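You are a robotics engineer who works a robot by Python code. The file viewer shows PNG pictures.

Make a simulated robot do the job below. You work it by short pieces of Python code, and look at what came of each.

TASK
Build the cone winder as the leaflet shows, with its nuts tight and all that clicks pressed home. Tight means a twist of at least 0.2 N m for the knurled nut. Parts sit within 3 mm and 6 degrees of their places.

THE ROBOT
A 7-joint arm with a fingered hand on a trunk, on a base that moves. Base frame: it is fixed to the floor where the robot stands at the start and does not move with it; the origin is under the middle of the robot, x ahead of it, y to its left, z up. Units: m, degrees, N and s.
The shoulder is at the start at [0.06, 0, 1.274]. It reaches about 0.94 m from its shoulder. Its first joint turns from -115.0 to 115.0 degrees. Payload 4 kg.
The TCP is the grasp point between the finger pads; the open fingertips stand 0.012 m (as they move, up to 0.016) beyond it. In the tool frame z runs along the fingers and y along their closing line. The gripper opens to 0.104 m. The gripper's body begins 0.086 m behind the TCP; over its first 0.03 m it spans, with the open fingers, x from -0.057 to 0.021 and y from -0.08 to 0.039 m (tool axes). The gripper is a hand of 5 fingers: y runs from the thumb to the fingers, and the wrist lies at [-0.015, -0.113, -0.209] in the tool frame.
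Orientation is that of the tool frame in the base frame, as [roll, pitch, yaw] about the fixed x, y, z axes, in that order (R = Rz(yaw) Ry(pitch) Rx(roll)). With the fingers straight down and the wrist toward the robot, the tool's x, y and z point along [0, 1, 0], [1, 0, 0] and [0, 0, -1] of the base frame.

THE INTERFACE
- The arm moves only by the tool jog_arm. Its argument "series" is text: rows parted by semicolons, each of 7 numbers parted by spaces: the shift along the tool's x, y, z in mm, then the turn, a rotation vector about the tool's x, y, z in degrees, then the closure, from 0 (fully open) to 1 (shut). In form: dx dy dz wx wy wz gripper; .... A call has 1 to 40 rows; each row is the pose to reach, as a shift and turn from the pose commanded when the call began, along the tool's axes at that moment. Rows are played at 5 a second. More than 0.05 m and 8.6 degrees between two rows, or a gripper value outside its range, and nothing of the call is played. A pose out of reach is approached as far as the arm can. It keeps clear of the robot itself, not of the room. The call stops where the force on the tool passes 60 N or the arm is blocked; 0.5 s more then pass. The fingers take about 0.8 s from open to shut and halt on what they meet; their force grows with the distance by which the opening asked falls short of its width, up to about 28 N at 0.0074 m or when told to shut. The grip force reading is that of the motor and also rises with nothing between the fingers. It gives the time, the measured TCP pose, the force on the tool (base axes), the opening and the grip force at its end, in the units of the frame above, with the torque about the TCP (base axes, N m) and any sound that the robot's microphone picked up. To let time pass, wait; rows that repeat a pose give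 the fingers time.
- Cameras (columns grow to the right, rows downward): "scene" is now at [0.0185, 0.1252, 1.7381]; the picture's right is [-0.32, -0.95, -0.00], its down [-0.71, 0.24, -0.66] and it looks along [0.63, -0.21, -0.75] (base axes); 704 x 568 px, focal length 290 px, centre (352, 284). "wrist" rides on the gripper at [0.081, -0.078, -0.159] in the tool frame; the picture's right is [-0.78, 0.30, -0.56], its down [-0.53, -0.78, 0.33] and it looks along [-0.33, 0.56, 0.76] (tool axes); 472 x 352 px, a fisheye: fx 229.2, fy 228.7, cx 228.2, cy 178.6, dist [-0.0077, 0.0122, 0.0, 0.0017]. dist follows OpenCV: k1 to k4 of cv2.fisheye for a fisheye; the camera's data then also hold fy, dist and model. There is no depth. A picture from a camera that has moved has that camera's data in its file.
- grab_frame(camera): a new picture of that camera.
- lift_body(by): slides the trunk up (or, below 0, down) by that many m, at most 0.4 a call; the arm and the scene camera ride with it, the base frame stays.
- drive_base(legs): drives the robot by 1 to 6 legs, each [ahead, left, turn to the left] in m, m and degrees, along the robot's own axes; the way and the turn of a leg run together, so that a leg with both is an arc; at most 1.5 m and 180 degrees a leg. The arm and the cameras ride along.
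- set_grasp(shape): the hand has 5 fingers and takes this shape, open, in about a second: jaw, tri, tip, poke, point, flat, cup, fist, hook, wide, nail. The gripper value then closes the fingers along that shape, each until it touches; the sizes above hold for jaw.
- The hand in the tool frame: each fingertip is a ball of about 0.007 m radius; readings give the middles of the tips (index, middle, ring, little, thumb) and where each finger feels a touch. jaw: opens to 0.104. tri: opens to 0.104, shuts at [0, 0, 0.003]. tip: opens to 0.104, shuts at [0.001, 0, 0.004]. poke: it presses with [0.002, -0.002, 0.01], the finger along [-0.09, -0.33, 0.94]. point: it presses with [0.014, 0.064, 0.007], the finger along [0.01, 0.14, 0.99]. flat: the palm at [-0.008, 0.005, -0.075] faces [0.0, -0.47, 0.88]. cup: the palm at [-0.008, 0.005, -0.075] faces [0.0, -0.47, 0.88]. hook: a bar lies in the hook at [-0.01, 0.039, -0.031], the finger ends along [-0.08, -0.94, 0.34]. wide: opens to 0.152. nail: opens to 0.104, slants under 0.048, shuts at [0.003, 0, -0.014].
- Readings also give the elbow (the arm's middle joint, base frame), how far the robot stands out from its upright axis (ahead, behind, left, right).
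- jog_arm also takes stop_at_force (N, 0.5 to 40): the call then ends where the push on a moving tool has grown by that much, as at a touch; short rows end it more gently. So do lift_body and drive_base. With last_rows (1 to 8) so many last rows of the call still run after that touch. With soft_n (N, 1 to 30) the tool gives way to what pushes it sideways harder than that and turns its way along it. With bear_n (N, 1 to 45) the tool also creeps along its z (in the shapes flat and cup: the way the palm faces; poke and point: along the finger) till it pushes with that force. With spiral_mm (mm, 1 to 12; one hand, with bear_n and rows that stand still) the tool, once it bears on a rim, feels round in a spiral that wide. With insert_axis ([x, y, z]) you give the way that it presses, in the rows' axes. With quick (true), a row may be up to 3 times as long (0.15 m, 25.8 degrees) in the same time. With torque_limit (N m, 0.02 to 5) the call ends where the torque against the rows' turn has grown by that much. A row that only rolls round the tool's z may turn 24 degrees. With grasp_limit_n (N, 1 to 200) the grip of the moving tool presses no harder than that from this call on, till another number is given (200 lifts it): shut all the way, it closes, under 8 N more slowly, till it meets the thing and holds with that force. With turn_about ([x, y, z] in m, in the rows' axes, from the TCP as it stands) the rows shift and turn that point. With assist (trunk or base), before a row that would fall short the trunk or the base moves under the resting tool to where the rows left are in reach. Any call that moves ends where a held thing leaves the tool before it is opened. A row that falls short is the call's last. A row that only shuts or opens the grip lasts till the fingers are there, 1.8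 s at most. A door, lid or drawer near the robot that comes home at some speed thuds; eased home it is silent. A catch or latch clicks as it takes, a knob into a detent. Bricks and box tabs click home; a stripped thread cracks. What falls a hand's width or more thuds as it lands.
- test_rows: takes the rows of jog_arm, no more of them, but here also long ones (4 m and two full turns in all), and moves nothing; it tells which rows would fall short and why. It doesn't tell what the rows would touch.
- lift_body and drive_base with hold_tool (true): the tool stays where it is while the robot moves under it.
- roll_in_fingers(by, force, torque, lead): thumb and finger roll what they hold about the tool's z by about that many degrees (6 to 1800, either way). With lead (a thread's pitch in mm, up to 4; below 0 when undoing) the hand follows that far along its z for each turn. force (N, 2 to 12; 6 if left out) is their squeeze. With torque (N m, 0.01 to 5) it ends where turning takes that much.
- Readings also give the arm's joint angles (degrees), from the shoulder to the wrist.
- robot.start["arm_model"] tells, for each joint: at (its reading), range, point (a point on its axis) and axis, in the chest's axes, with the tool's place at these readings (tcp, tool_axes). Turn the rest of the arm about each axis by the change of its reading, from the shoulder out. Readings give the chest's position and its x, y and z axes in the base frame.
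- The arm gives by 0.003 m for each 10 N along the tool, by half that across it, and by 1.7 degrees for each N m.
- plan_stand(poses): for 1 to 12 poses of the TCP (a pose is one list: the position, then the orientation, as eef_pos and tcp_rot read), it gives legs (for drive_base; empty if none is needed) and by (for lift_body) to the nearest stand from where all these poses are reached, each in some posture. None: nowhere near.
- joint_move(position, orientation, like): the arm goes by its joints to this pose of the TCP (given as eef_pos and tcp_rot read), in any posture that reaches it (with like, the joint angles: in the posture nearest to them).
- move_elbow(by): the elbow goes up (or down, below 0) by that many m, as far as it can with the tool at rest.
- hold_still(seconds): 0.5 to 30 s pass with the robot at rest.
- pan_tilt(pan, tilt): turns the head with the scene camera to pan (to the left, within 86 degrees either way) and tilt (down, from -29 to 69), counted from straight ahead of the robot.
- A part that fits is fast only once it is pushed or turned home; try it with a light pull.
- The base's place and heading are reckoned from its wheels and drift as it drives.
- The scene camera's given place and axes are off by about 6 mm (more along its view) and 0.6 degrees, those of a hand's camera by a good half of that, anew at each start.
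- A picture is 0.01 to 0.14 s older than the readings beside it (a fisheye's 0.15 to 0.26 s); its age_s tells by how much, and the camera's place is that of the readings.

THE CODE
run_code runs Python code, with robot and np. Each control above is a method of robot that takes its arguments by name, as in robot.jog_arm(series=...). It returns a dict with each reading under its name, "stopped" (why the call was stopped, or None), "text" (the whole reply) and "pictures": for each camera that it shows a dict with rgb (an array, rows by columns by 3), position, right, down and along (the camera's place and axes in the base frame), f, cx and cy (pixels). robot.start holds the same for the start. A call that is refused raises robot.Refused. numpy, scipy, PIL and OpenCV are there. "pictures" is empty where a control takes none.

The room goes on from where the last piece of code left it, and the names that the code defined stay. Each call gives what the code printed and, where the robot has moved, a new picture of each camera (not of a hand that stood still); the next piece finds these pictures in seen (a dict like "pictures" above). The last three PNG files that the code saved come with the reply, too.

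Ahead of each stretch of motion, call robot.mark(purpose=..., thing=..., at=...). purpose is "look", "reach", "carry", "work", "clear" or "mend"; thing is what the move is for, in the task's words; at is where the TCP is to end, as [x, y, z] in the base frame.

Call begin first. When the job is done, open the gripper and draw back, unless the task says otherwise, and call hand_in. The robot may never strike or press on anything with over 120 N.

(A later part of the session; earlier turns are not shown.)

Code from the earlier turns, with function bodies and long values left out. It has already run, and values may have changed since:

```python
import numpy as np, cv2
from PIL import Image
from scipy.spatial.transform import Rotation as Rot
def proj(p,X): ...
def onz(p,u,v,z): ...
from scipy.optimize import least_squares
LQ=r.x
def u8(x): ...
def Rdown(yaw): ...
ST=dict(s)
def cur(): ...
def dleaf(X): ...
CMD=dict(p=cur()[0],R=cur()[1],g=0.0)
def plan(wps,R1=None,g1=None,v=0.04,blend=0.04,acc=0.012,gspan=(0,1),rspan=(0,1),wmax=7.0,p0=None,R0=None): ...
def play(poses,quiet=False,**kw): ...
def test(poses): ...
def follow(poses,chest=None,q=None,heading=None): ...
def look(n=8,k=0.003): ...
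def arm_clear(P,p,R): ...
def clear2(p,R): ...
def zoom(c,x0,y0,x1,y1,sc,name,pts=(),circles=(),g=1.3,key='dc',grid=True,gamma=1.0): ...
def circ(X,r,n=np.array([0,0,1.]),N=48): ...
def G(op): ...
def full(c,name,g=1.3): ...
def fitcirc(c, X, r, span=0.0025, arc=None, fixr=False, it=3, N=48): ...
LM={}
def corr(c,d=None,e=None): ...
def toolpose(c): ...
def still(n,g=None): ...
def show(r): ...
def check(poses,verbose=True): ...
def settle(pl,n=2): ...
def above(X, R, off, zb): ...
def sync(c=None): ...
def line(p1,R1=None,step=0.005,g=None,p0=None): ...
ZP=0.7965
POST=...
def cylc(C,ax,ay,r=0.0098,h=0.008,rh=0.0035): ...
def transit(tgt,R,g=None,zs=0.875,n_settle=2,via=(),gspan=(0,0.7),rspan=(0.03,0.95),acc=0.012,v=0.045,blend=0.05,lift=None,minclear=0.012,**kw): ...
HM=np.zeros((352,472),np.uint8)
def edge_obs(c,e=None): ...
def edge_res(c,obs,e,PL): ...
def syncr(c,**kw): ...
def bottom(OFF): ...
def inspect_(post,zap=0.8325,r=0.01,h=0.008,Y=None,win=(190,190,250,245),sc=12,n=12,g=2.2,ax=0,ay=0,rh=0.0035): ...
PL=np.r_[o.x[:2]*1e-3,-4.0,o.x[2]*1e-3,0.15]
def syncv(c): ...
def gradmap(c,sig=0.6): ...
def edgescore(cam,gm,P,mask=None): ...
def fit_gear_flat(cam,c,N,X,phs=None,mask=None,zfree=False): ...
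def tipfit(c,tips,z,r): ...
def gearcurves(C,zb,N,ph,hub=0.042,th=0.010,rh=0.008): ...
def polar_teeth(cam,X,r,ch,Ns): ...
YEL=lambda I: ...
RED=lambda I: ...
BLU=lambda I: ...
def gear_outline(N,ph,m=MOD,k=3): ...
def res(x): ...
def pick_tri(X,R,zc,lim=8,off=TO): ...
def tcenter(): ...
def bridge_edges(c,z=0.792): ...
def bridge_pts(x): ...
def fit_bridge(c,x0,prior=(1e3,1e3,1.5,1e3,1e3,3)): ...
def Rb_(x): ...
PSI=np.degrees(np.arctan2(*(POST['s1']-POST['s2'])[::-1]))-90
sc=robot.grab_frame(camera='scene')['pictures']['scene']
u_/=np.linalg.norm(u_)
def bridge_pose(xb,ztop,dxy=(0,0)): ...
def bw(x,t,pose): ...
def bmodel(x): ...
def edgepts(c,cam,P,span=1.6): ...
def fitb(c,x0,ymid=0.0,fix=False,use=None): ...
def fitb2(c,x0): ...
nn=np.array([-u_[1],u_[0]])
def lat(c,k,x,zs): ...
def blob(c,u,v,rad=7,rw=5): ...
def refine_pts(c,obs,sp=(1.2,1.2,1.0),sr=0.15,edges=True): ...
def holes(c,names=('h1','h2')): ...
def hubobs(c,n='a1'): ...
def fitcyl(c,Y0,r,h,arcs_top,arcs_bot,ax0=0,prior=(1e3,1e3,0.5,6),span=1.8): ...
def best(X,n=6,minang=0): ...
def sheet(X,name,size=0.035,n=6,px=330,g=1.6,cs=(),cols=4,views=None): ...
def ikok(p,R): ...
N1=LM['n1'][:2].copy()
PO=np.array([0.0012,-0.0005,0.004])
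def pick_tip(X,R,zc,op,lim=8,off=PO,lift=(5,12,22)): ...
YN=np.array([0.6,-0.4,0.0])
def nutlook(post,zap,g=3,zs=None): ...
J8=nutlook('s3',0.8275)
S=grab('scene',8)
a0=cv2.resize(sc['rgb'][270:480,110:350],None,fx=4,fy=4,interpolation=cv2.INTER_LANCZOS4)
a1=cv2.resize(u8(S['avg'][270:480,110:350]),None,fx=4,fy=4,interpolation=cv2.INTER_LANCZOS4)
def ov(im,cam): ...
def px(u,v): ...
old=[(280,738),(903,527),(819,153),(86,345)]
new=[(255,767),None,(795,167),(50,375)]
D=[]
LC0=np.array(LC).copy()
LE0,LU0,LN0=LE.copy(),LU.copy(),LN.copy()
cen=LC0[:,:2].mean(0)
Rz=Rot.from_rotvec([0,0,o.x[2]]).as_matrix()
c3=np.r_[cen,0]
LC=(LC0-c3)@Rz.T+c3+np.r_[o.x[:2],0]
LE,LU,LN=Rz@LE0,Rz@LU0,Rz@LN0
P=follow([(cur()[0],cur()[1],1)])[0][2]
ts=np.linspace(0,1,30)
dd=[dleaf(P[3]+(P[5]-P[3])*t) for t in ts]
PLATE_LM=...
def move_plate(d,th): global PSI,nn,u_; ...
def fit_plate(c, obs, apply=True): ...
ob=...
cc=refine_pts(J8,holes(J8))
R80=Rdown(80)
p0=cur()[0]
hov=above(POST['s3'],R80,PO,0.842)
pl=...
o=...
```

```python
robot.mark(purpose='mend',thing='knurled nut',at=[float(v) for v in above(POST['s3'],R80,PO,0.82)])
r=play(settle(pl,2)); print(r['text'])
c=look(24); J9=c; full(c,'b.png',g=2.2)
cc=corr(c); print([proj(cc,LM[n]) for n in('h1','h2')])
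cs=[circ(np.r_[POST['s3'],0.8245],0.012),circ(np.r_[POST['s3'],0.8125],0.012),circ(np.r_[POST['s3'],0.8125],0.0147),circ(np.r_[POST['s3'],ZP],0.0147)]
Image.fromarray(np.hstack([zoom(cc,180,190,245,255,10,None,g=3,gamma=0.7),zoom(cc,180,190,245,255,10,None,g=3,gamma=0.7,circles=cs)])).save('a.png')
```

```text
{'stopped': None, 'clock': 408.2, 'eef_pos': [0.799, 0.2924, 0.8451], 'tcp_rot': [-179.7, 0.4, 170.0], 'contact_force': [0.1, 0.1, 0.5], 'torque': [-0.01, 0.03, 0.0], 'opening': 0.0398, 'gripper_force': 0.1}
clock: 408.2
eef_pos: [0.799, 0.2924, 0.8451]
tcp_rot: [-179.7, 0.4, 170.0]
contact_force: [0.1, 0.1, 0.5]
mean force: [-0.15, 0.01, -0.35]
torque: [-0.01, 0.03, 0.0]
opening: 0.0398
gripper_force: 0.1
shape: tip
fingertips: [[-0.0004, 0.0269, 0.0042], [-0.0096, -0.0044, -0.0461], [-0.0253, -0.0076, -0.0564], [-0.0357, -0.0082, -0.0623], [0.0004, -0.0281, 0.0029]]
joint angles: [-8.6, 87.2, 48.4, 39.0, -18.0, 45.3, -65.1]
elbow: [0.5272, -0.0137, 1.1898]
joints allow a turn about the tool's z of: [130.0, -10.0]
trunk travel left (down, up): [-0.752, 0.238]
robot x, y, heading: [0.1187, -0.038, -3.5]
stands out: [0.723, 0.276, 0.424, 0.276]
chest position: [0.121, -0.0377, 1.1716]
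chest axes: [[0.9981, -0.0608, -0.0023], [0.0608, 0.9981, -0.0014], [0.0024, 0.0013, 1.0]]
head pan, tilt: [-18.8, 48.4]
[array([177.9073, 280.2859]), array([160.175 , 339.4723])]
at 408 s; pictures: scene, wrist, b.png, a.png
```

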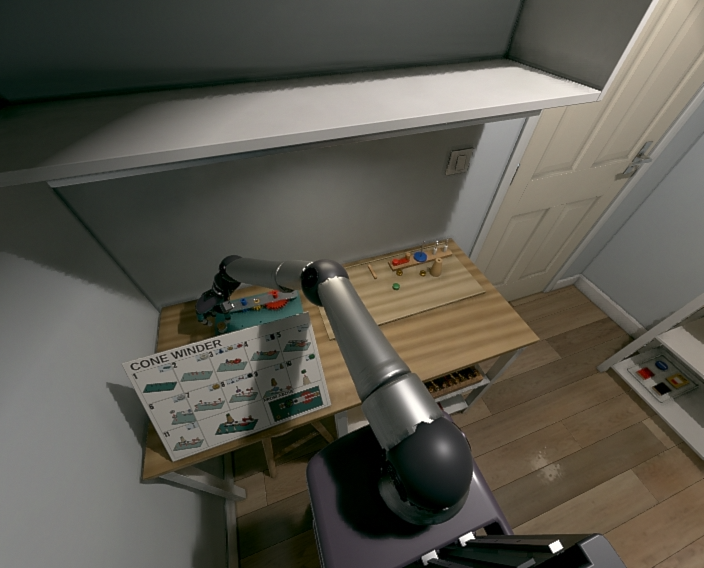

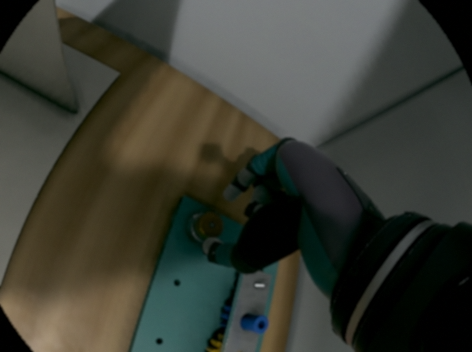

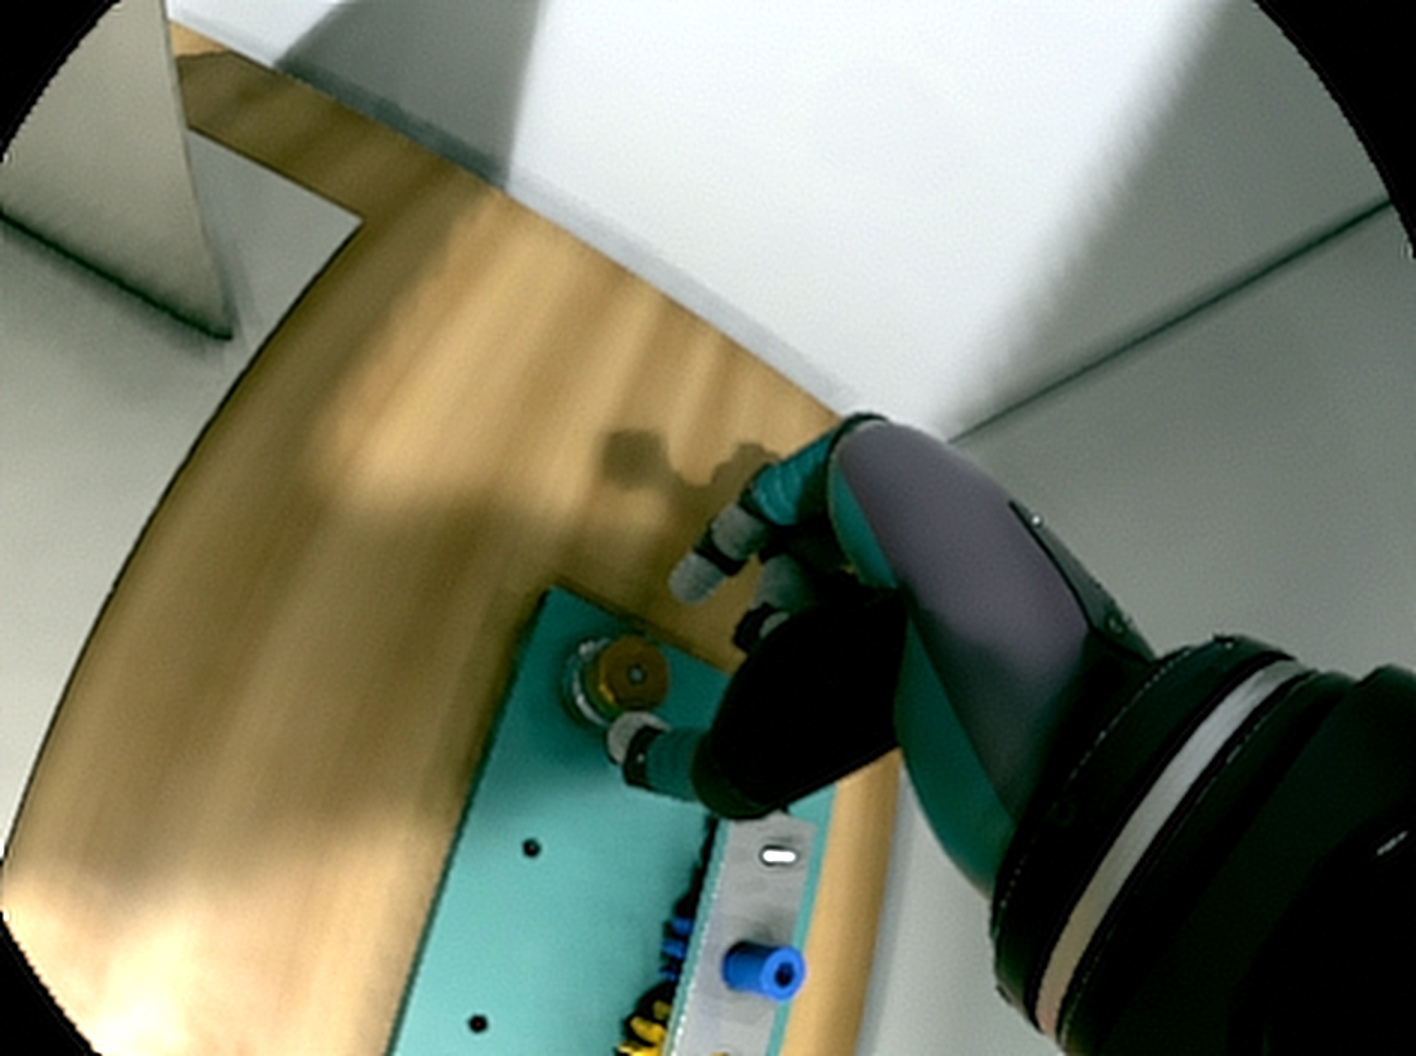

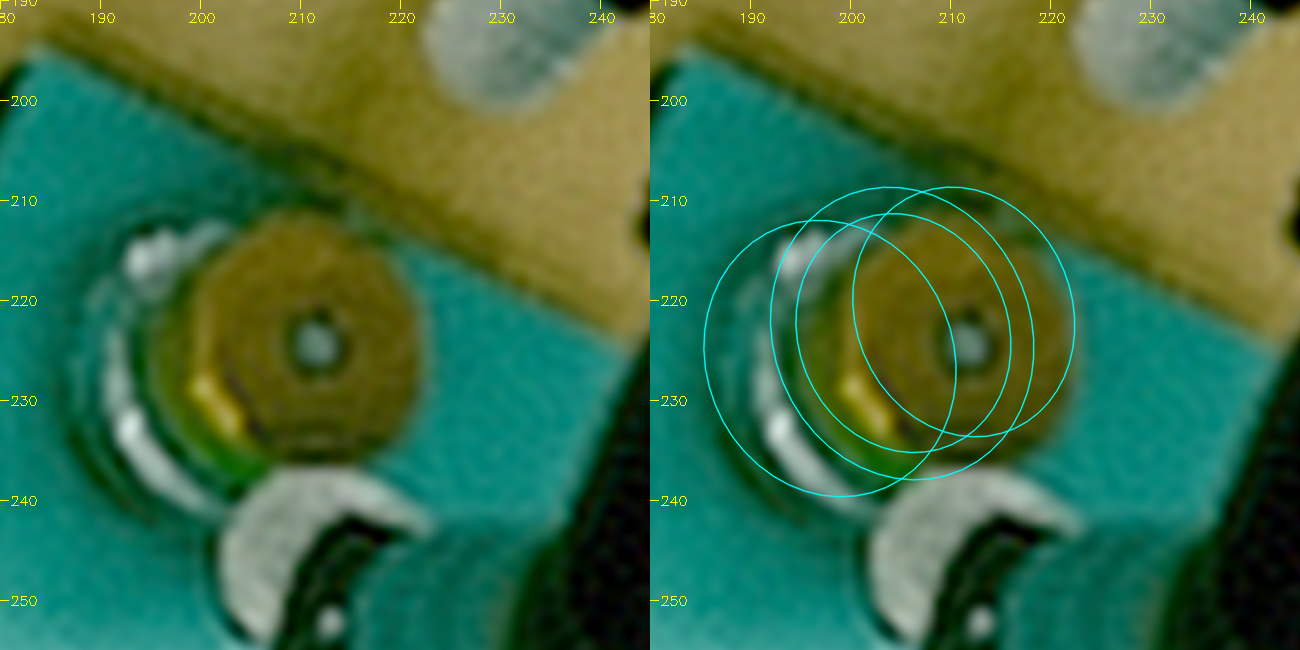

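```python
cc=corr(J9)
ob=holes(J9)+hubobs(J9)+[(np.r_[POST['s3'],0.8255],211.7,224.3,0.4)]
fit_plate(J9,ob); print(POST)
sync(J9); X,rr,e=fitcirc(cc,np.r_[POST['s3'],0.8245],0.012,arc=(-80,100)); print(X,rr,e)
NS=POST['s3'].copy()
tgt=above(NS,R80,PO,0.8205)
pl=plan([tgt+[0,0,0.012],tgt],R80,G(0.036),acc=0.004,blend=0.006)
r=play(pl+[pl[-1]],quiet=True); print(r['eef_pos'],r['contact_force'],r.get('touch'))
r=play(still(4,1.0),grasp_limit_n=25); show(r); tcenter()
J10=nutlook('s3',0.8275)
```

```text
plate [-0.71 -2.91 -0.75 -1.81] [array([0.4, 0.1]), array([-0.3,  0.1]), array([ 1.4, -0.5]), array([-0.1, -0.4])]
{'a1': array([0.8573, 0.2021]), 'a2': array([0.8541, 0.1608]), 'a3': array([0.8464, 0.0944]), 's1': array([0.8613, 0.2423]), 's2': array([0.8402, 0.033 ]), 's3': array([0.7969, 0.289 ])}
[0.7965 0.2884 0.8245] 0.012117445628521453 0.2989710380149514
[0.7995, 0.2909, 0.8258] [0.8, -0.3, 0.0] None
{'stopped': None, 'clock': 411.4, 'eef_pos': [0.7986, 0.2902, 0.8259], 'tcp_rot': [179.7, -0.2, 170.4], 'contact_force': [-1.1, -2.8, -0.1], 'torque': [0.0, 0.01, 0.0], 'opening': 0.0168, 'gripper_force': 25.3}
mean force: [-0.69, -1.54, 0.25]
fingertips: [[-0.0006, 0.0147, 0.0036], [-0.0088, -0.0029, -0.0551], [-0.0253, -0.0068, -0.0633], [-0.0367, -0.0078, -0.0688], [-0.0002, -0.0176, 0.0026]]
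touch: [[0.0001, 0.0117, 0.0026], -, -, -, [0.0001, -0.0134, 0.003]]
joint angles: [-9.3, 90.3, 49.1, 35.6, -17.6, 46.2, -67.6]
touch mid [ 0.1 -0.8  2.8]
refine_pts 12 [ 0.45 -0.27 -0.05 -0.04  0.02  0.03] [array([-0. ,  0.1]), array([ 1.3, -0.8])] tcp shift [ 0.4 -0.3 -0.1]
post in tool [ 1.1 -1.  -2.6] [0.7982 0.2899 0.8249]
at 411 s; pictures: scene, wrist, a.png
```

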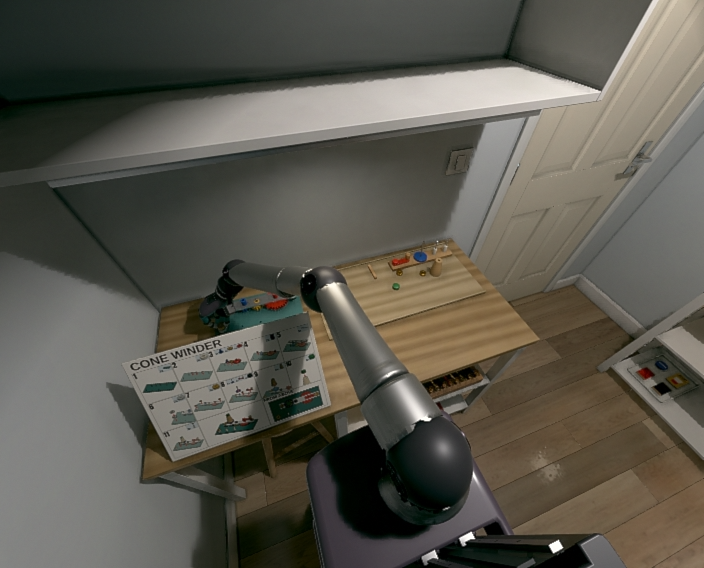

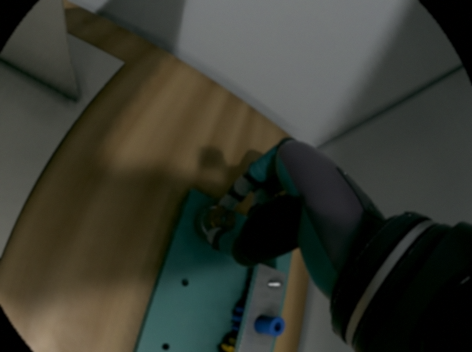

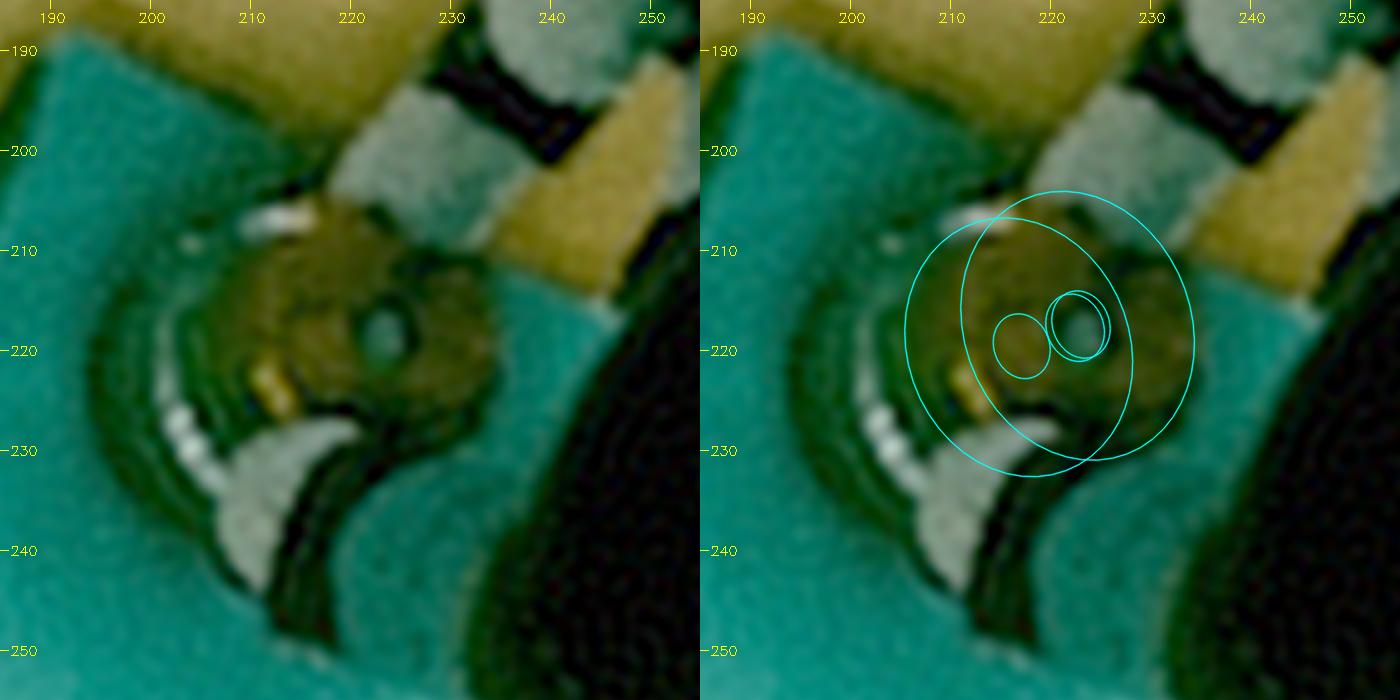

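```python
robot.mark(purpose='work',thing='knurled nut',at=[0.798,0.29,0.825])
def twist(deg,cen,step=2.0,lim=0.3,hold=1,**kw):
    cen=np.r_[cen[0],cen[1],0]; C=CMD['p']+CMD['R']@cen; pl=[]
    for a in np.linspace(0,deg,int(np.ceil(abs(deg)/step))+1)[1:]:
        R=CMD['R']@Rot.from_rotvec([0,0,np.radians(a)]).as_matrix(); pl.append((C-R@cen,R,CMD['g']))
    d,e=check(pl); assert d>0.02 and e<0.001
    r=play(pl+[pl[-1]]*hold,torque_limit=lim,**kw); print(r['text']); return r
r=twist(30,(0.0003,-0.0008))
J11=nutlook('s3',0.8275)
```

```text
rows 15 leaflet clear 0.041 ik err 0.0000 q [-13.  79.  29.  56. -15.  18. -29.]
{'stopped': None, 'clock': 416.6, 'eef_pos': [0.7986, 0.2899, 0.826], 'tcp_rot': [-179.9, -0.1, 140.8], 'contact_force': [1.2, -0.5, -0.4], 'torque': [-0.04, 0.03, 0.29], 'opening': 0.0164, 'gripper_force': 24.9}
clock: 416.6
eef_pos: [0.7986, 0.2899, 0.826]
tcp_rot: [-179.9, -0.1, 140.8]
contact_force: [1.2, -0.5, -0.4]
torque: [-0.04, 0.03, 0.29]
opening: 0.0164
gripper_force: 24.9
shape: tip
fingertips: [[-0.0006, 0.0147, 0.0036], [-0.0073, -0.0016, -0.0583], [-0.026, -0.0044, -0.0655], [-0.0369, -0.0062, -0.069], [-0.0009, -0.0178, 0.003]]
touch: [[-0.0004, 0.0131, 0.0027], -, -, -, [0.0004, -0.0134, 0.0032]]
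joint angles: [-12.6, 78.6, 29.7, 55.2, -15.0, 18.7, -29.9]
elbow: [0.5174, 0.0103, 1.2407]
joints allow a turn about the tool's z of: [100.0, -40.0]
trunk travel left (down, up): [-0.752, 0.238]
robot x, y, heading: [0.1187, -0.038, -3.5]
stands out: [0.724, 0.276, 0.413, 0.276]
chest position: [0.1212, -0.0376, 1.1715]
chest axes: [[0.9981, -0.0608, -0.0025], [0.0608, 0.9981, -0.0015], [0.0026, 0.0013, 1.0]]
head pan, tilt: [-18.8, 48.4]
refine_pts 0 [-0.36 -0.5   0.41 -0.02 -0.   -0.06] [array([0.1, 0. ]), array([-0.2,  0.1]), array([ 0.4, -0.8])] tcp shift [-0.3 -0.7  0.4]
post in tool [-0.  -1.  -1.3] [0.7976 0.2898 0.8262]
at 417 s; pictures: scene, wrist, a.png
```

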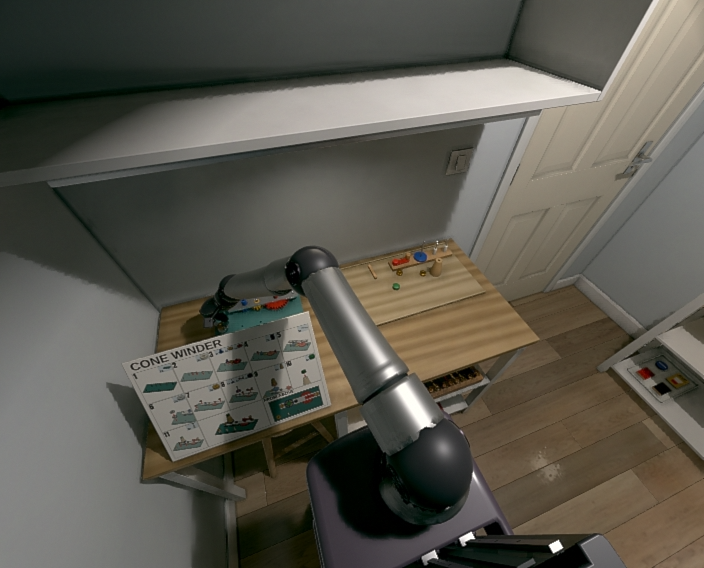

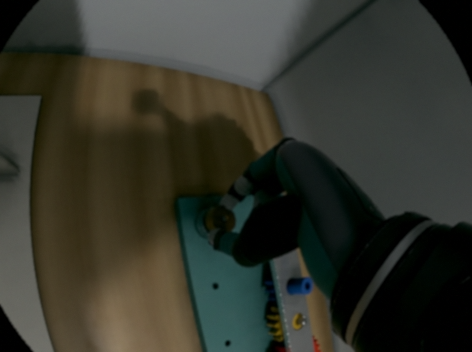

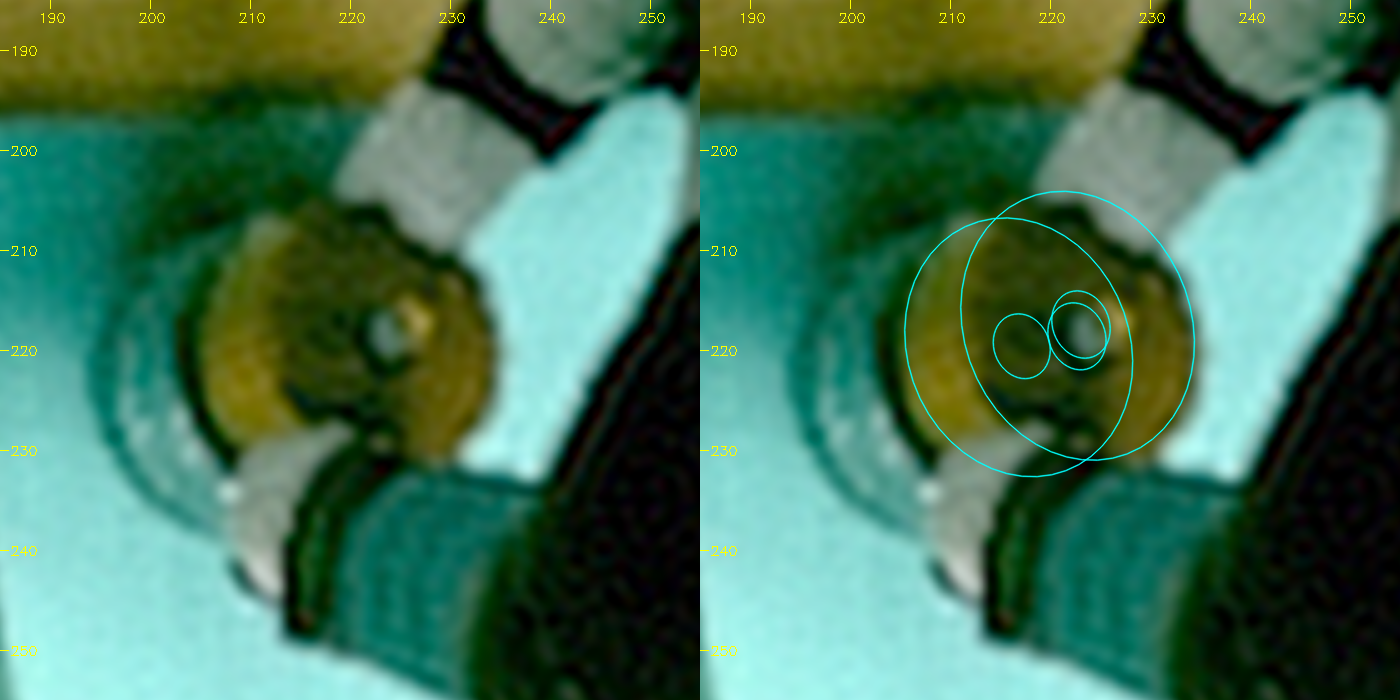

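```python
for post in ('s1','s2'):
    print(post)
    for yaw in (60,50,40,30,20,10,0,-10,-20,-30,-45,-60):
        pl2=plan([CMD['p']+[0,0,0.04],np.r_[POST[post],0.87],above(POST[post],Rdown(yaw),PO,0.834)],Rdown(yaw),rspan=(0.4,1)); o=follow(pl2); print(yaw,'%.3f %.4f'%(arm_clear(o[-1][2],*pl2[-1][:2]),o[-1][1]),np.degrees(o[-1][0]).round())
Rn=Rdown(-78); tgt=above(N1,Rn,PO,0.826)
p0=CMD['p']; pl=plan([[p0[0],p0[1],0.872],[0.79,0.05,0.875],[tgt[0],tgt[1],0.872],tgt],Rn,G(0.04),v=0.045,blend=0.05,rspan=(0.25,0.95)); print(check(pl),test(pl))
```

```text
s1
60 0.051 0.0000 [ -8.  89.  42.  31. -15.  40. -52.]
50 0.061 0.0000 [ -9.  85.  35.  39. -15.  31. -39.]
40 0.066 0.0000 [-12.  81.  26.  44. -13.  24. -24.]
30 0.065 0.0000 [-17.  78.  15.  48. -11.  19.  -8.]
20 0.060 0.0000 [-24.  77.   2.  49.  -8.  17.   8.]
10 0.052 0.0000 [-31.  77.  -9.  50.  -5.  18.  23.]
0 0.043 0.0000 [-37.  79. -19.  48.  -2.  22.  36.]
-10 0.035 0.0000 [-41.  81. -27.  45.  -0.  29.  49.]
-20 0.029 0.0000 [-43.  84. -33.  40.   2.  37.  60.]
-30 0.022 0.0000 [-43.  88. -37.  33.   3.  47.  70.]
-45 0.004 0.0000 [-38.  96. -41.  10.   4.  68.  85.]
-60 -0.045 0.1641 [-30. 106. -43.   2.   4.  91.  98.]
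s2
60 0.118 0.0000 [ 19.  84.  48.  52. -18.  40. -67.]
50 0.114 0.0000 [ 19.  81.  43.  58. -17.  30. -56.]
40 0.113 0.0000 [ 16.  77.  37.  63. -15.  21. -44.]
30 0.098 0.0000 [ 12.  73.  29.  67. -12.  14. -32.]
20 0.084 0.0000 [  5.  69.  18.  70.  -8.   8. -19.]
10 0.071 0.0000 [-4. 67.  6. 72. -2.  5. -7.]
0 0.062 0.0000 [-13.  67.  -6.  73.   4.   4.   5.]
-10 0.056 0.0000 [-23.  68. -19.  72.  11.   7.  17.]
-20 0.051 0.0000 [-31.  71. -30.  71.  16.  12.  29.]
-30 0.046 0.0000 [-36.  75. -39.  68.  20.  19.  42.]
-45 0.038 0.0000 [-41.  81. -48.  62.  22.  32.  59.]
-60 0.033 0.0000 [-41.  86. -54.  54.  23.  47.  74.]
rows 29 leaflet clear 0.051 ik err 0.0001 q [ -0.  89. -56.  45.  32.  40.  55.]
(np.float64(0.050765103343684115), np.float64(8.360729631742713e-05)) every row is in reach
fingertips at the last pose, as now bent (base frame): [[0.81, -0.402, 0.824], [0.799, -0.388, 0.885], [0.782, -0.388, 0.893], [0.77, -0.39, 0.897], [0.802, -0.37, 0.824]]
at 417 s; pictures: scene, wrist
```

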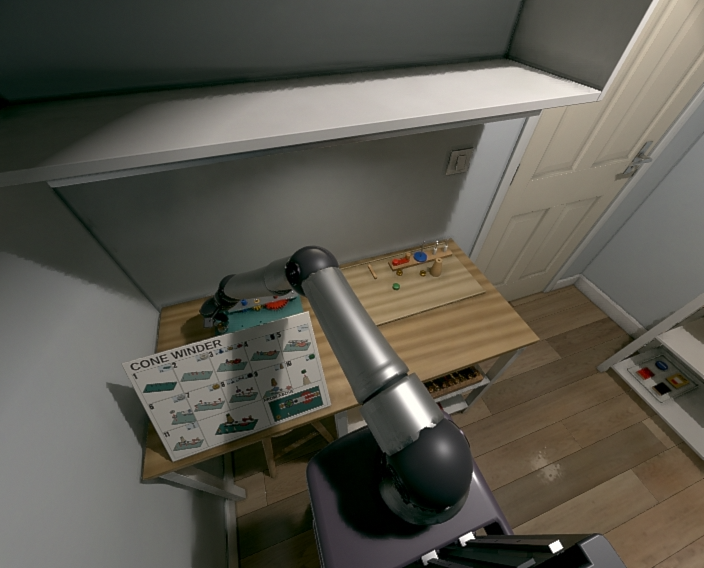

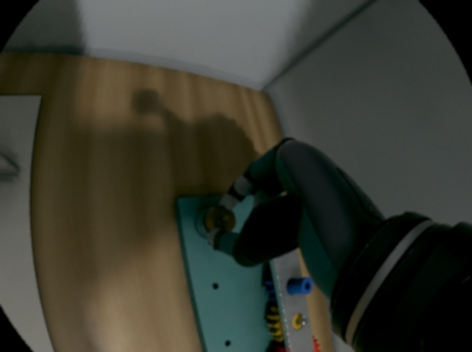

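```python
robot.mark(purpose='clear',thing='knurled nut',at=[0.798,0.29,0.87])
p0=CMD['p'].copy(); R=CMD['R']
r=play(still(2,G(0.038))+[(p0+[0,0,0.006],R,G(0.038))],quiet=True); print(r.get('touch'),r['torque'])
robot.mark(purpose='reach',thing='knurled nut',at=[float(v) for v in above(N1,Rn,PO,0.7965)])
r=transit(above(N1,Rn,PO,0.822),Rn,G(0.038),zs=0.872,via=[[0.79,0.05,0.875]],rspan=(0.25,0.92),minclear=0.03)
c=look(10); K1=c; cc=corr(c); full(c,'b.png')
X,rr,e=fitcirc(cc,np.r_[N1,0.8003],0.012,arc=(60,260)); print(X,rr,e)
cs=[circ(X,0.012),circ(X,0.003),circ(X-[0,0,0.010],0.012)]
Image.fromarray(np.hstack([zoom(cc,185,195,240,250,12,None,g=1.8),zoom(cc,185,195,240,250,12,None,g=1.8,circles=cs)])).save('a.png'); print(toolpose(c)[0],cur()[0])
```

```text
None [0.01, -0.01, -0.05]
rows 31 leaflet clear 0.052 ik err 0.0001 q [ -0.  90. -56.  45.  32.  40.  55.]
{'stopped': None, 'clock': 425.2, 'eef_pos': [0.8075, -0.3886, 0.8237], 'tcp_rot': [-179.6, -0.1, 12.1], 'contact_force': [-0.3, 0.2, 0.4], 'torque': [0.02, 0.01, -0.01], 'opening': 0.0384, 'gripper_force': 0.1}
[0.6, 89.7, -54.3, 43.5, 29.4, 40.2, 56.8]
[ 0.8038 -0.3856  0.8003] 0.01228586518339772 0.09855330949139844
[ 0.8059 -0.3878  0.8213] [ 0.8075 -0.3886  0.8237]
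at 425 s; pictures: scene, wrist, b.png, a.png
```

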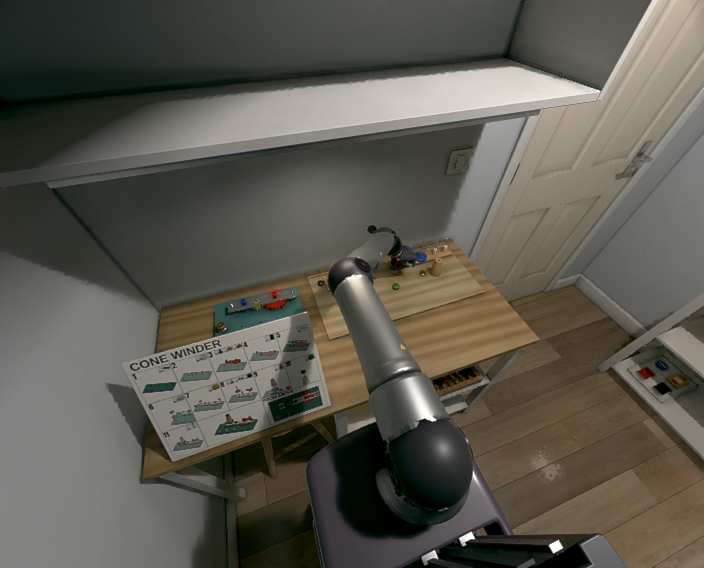

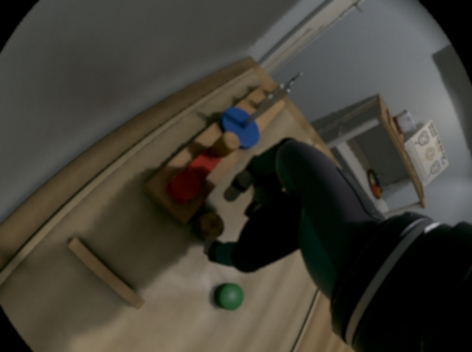

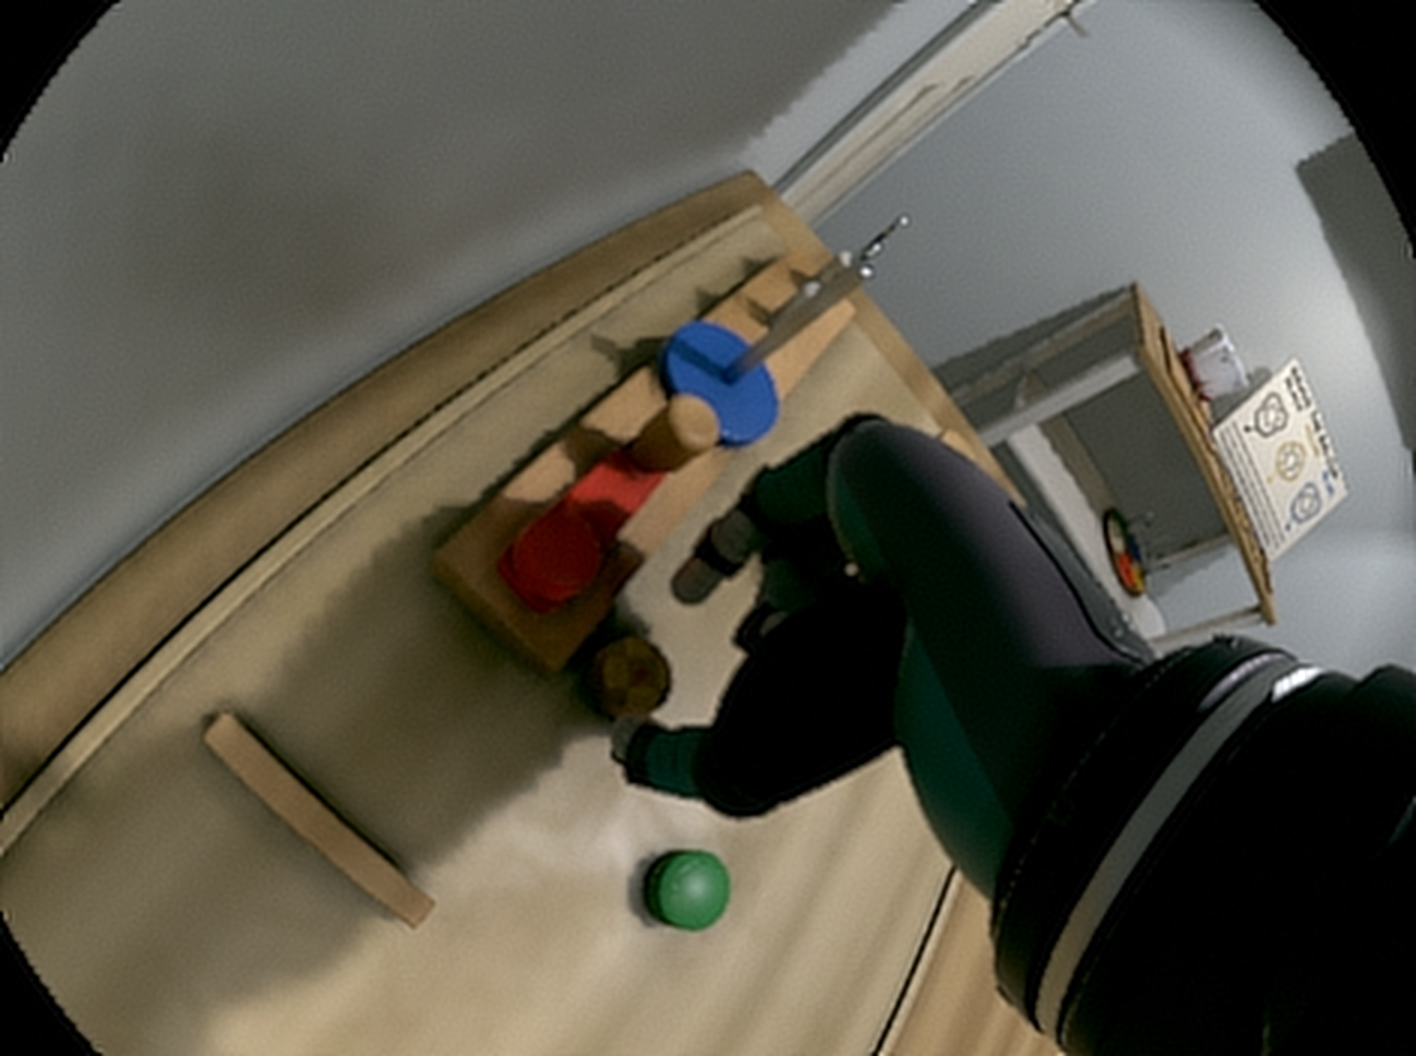

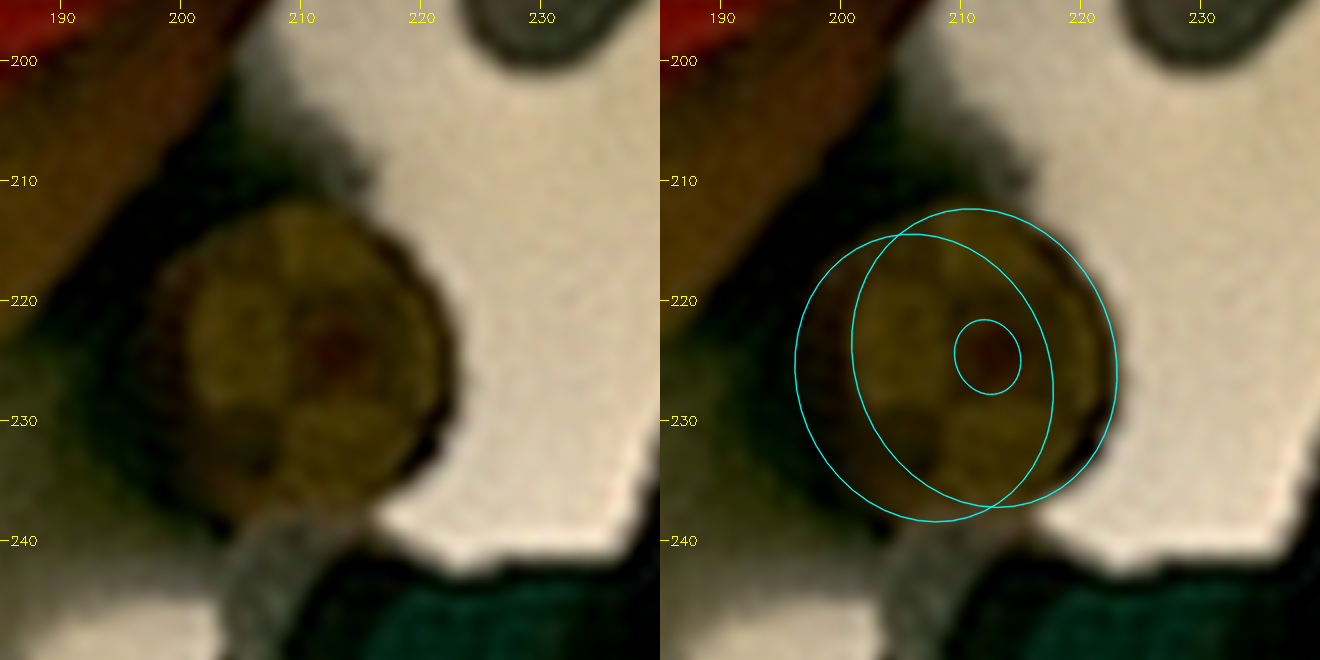

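```python
sync(K1); N1=np.array([0.8038,-0.3857])
r=pick_tip(N1,Rn,0.7972,0.037,lift=None); m=tcenter()
assert r['stopped'] is None and 0.019<r['opening']<0.027
R35=Rdown(35); OFF=np.array([0.0006,-0.0006,0.0115])
robot.mark(purpose='carry',thing='knurled nut',at=[float(v) for v in above(POST['s1'],R35,OFF,0.83)])
r=transit(above(POST['s1'],R35,OFF,0.853),R35,None,zs=0.878,via=[[0.80,0.05,0.88]],rspan=(0.08,0.8),minclear=0.03,acc=0.01); tcenter()
c=look(24); K2=c; full(c,'b.png',g=2); cc=refine_pts(c,holes(c)); p,R=c['tp']; print('post in tool',(R.T@(np.r_[POST['s1'],0.839]-p)*1e3).round(1),p)
Image.fromarray(np.hstack([zoom(cc,180,185,250,255,10,None,g=2.5,gamma=0.7),zoom(cc,180,185,250,255,10,None,g=2.5,gamma=0.7,circles=[circ(np.r_[POST['s1'],0.8245],0.003),circ(np.r_[POST['s1'],0.837],0.003)]+[p+v@R.T for v in cylc(YN,0,0,r=0.012,h=0.010,rh=0.003)])])).save('a.png')
```

```text
[0.8037, -0.3875, 0.8025] [0.9, -0.7, -0.5] None None [[-0.0007, 0.0249, 0.004], [-0.0074, -0.0033, -0.0478], [-0.0244, -0.0068, -0.056], [-0.036, -0.0078, -0.0623], [-0.0002, -0.0262, 0.0032]]
{'stopped': None, 'clock': 428.3, 'eef_pos': [0.8037, -0.3878, 0.8025], 'tcp_rot': [-179.6, -0.1, 12.1], 'contact_force': [0.1, -0.7, 0.5], 'torque': [0.0, 0.01, 0.01], 'opening': 0.0206, 'gripper_force': 8.0}
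mean force: [-0.11, -0.06, 0.13]
fingertips: [[0.001, 0.0173, 0.0037], [-0.0085, -0.0027, -0.0556], [-0.0251, -0.0058, -0.0631], [-0.0357, -0.0075, -0.068], [0.0001, -0.0172, 0.0027]]
touch: [[0.0006, 0.0117, 0.0043], -, -, -, [-0.0003, -0.0121, 0.0033]]
joint angles: [0.9, 91.7, -54.1, 42.8, 29.3, 39.0, 58.0]
touch mid [ 0.2 -0.2  3.8]
rows 26 leaflet clear 0.073 ik err 0.0001 q [-16.  76.  17.  48.  -6.  22. -19.]
{'stopped': None, 'clock': 434.3, 'eef_pos': [0.8603, 0.2442, 0.8668], 'tcp_rot': [-179.8, -0.2, 124.8], 'contact_force': [-0.2, -0.5, -0.2], 'torque': [0.0, -0.03, -0.03], 'opening': 0.0199, 'gripper_force': 7.9}
[-16.0, 75.2, 16.4, 48.4, -5.4, 22.2, -18.7]
touch mid [ 0.4 -0.1  3.2]
refine_pts 12 [-1.22 -0.56 -0.03 -0.1   0.05 -0.05] [array([ 0.1, -0.1]), array([-0.2,  0.2])] tcp shift [-1.4 -0.9 -0.1]
post in tool [-1.8  1.1 27.6] [0.8596 0.2431 0.8666]
at 434 s; pictures: scene, wrist, b.png, a.png
```

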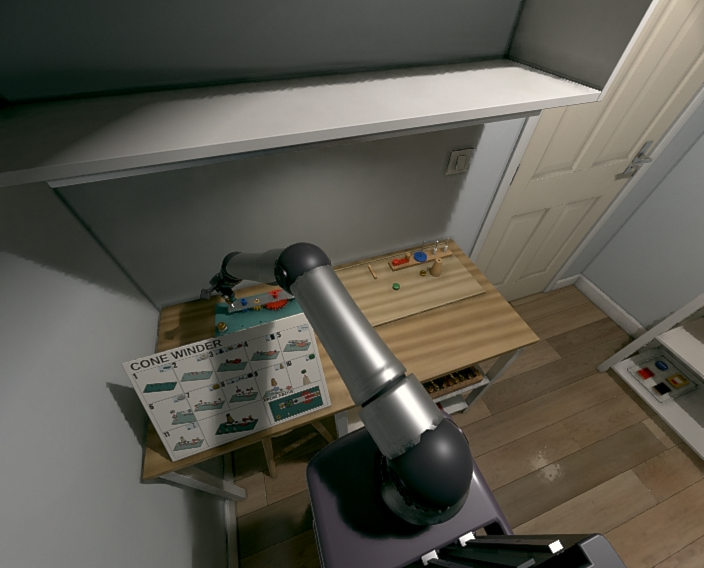

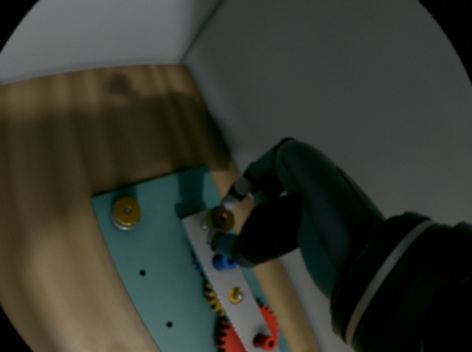

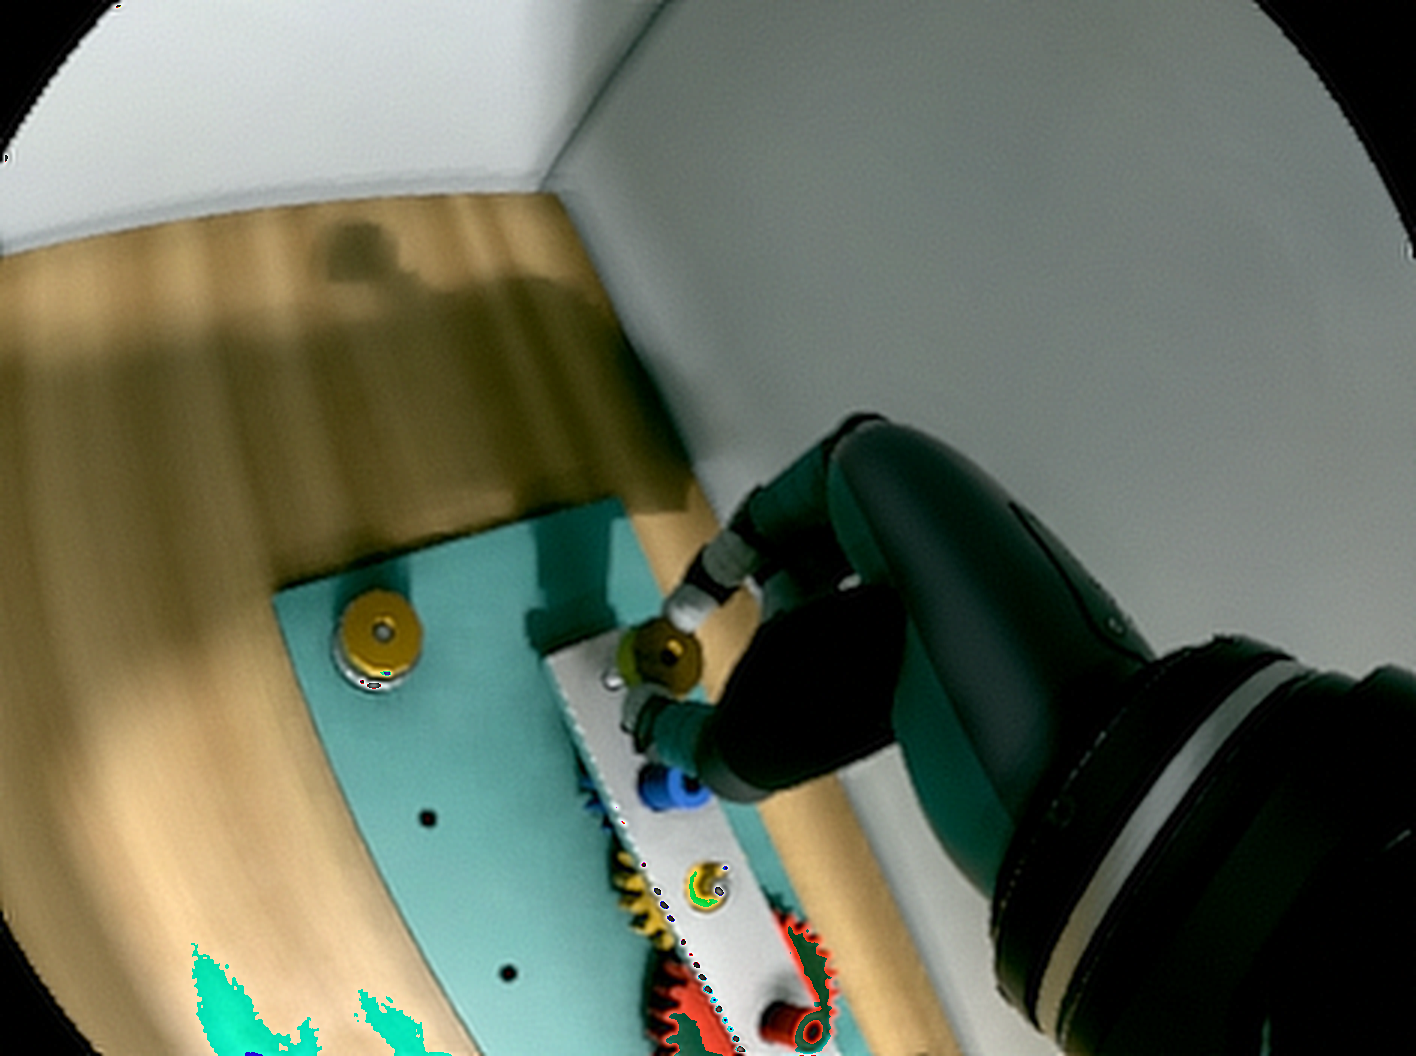

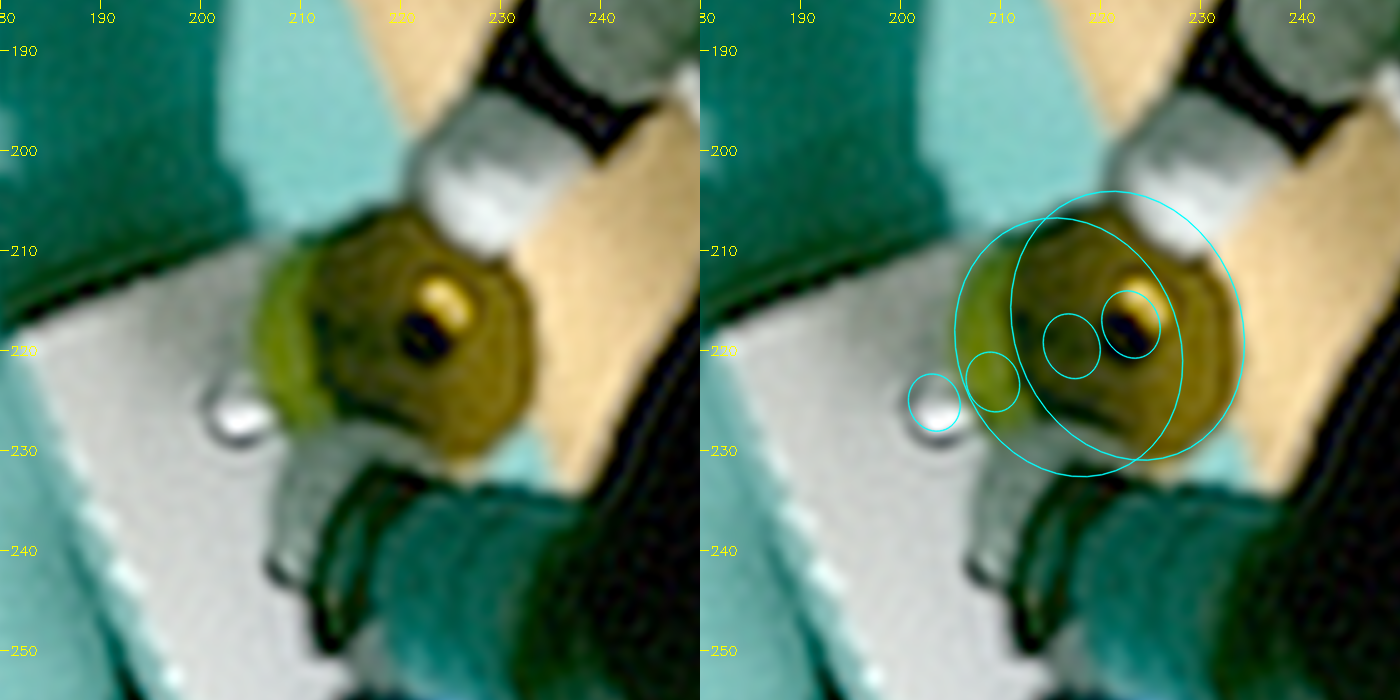

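```python
cc=refine_pts(K2,holes(K2)+[(np.r_[POST['s1'],0.8245],204.0,226.0,0.3),(np.r_[POST['s3'],0.8255],127.7,210.3,0.6)]); p,R=K2['tp']; print('post in tool',(R.T@(np.r_[POST['s1'],0.839]-p)*1e3).round(1),p)
CMD['p'],CMD['R']=p.copy(),R.copy(); OFF=np.array([0.0005,-0.0003,0.0125])
def seatnut(post,R,zap,zthread):
    p1=above(POST[post],R,OFF,zap+0.004); p2=above(POST[post],R,OFF,zthread+0.002)
    r=play(line(p1,R,0.005)+[(p1,R,1.0)]+line(p2,R,0.002,p0=p1),stop_at_force=3.2); show(r); print('bottom',cur()[0][2]-OFF[2])
    if r['stopped']: return r
    r=play(still(5),bear_n=2.5); CMD['R']=R; show(r); print('bottom',cur()[0][2]-OFF[2]); return r
r=seatnut('s1',R35,0.839,0.829)
def hubobs(c,n='a1'):
    X=np.r_[POST[n],0.8465]; u,v=proj(corr(c),X)
    return [] if (not(6<u<465 and 6<v<345) or HM[int(v),int(u)]) else [(X,*blob(c,u,v,rad=4,rw=4),0.8)]
K3=nutlook('s1',0.839,g=2.5)
```

```text
refine_pts 12 [-1.38 -0.3   0.29 -0.09  0.07  0.01] [array([0.4, 0. ]), array([-0. ,  0.3]), array([-0.4, -0.5]), array([-0.7, -0.5])] tcp shift [-1.6 -0.5  0.2]
post in tool [-2.2  1.  27.9] [0.8594 0.2435 0.8669]
{'stopped': "stopped in row 8: the force on the tool changed by as much as was asked; the commanded pose now lies on the row's line, as far along as the tool got", 'clock': 436.5, 'eef_pos': [0.8636, 0.2408, 0.8544], 'tcp_rot': [180.0, 0.3, 125.4], 'contact_force': [0.7, 0.2, 1.9], 'torque': [-0.02, 0.0, -0.01], 'opening': 0.0207, 'gripper_force': 7.4}
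fingertips: [[-0.0004, 0.0152, 0.004], [-0.0085, -0.0032, -0.0593], [-0.0243, -0.0049, -0.0661], [-0.0374, -0.0069, -0.0715], [0.0004, -0.0185, 0.0026]]
touch: [[0.0003, 0.011, 0.004], -, -, -, [-0.0005, -0.0127, 0.0024]]
joint angles: [-15.7, 77.2, 16.9, 46.7, -5.6, 21.8, -20.0]
stopped in row 8: the force on the tool changed by as much as was asked; the commanded pose now lies on the row's line, as far along as the tool got
bottom 0.8419000000000001
refine_pts 9 [-0.4   0.65 -0.5   0.03  0.08 -0.04] [array([ 0.2, -0.2]), array([-0.1,  0.2])] tcp shift [-0.7  0.7 -0.7]
post in tool [ 2.7 -0.2 15.6] [0.863  0.2402 0.8546]
at 436 s; pictures: scene, wrist, a.png
```

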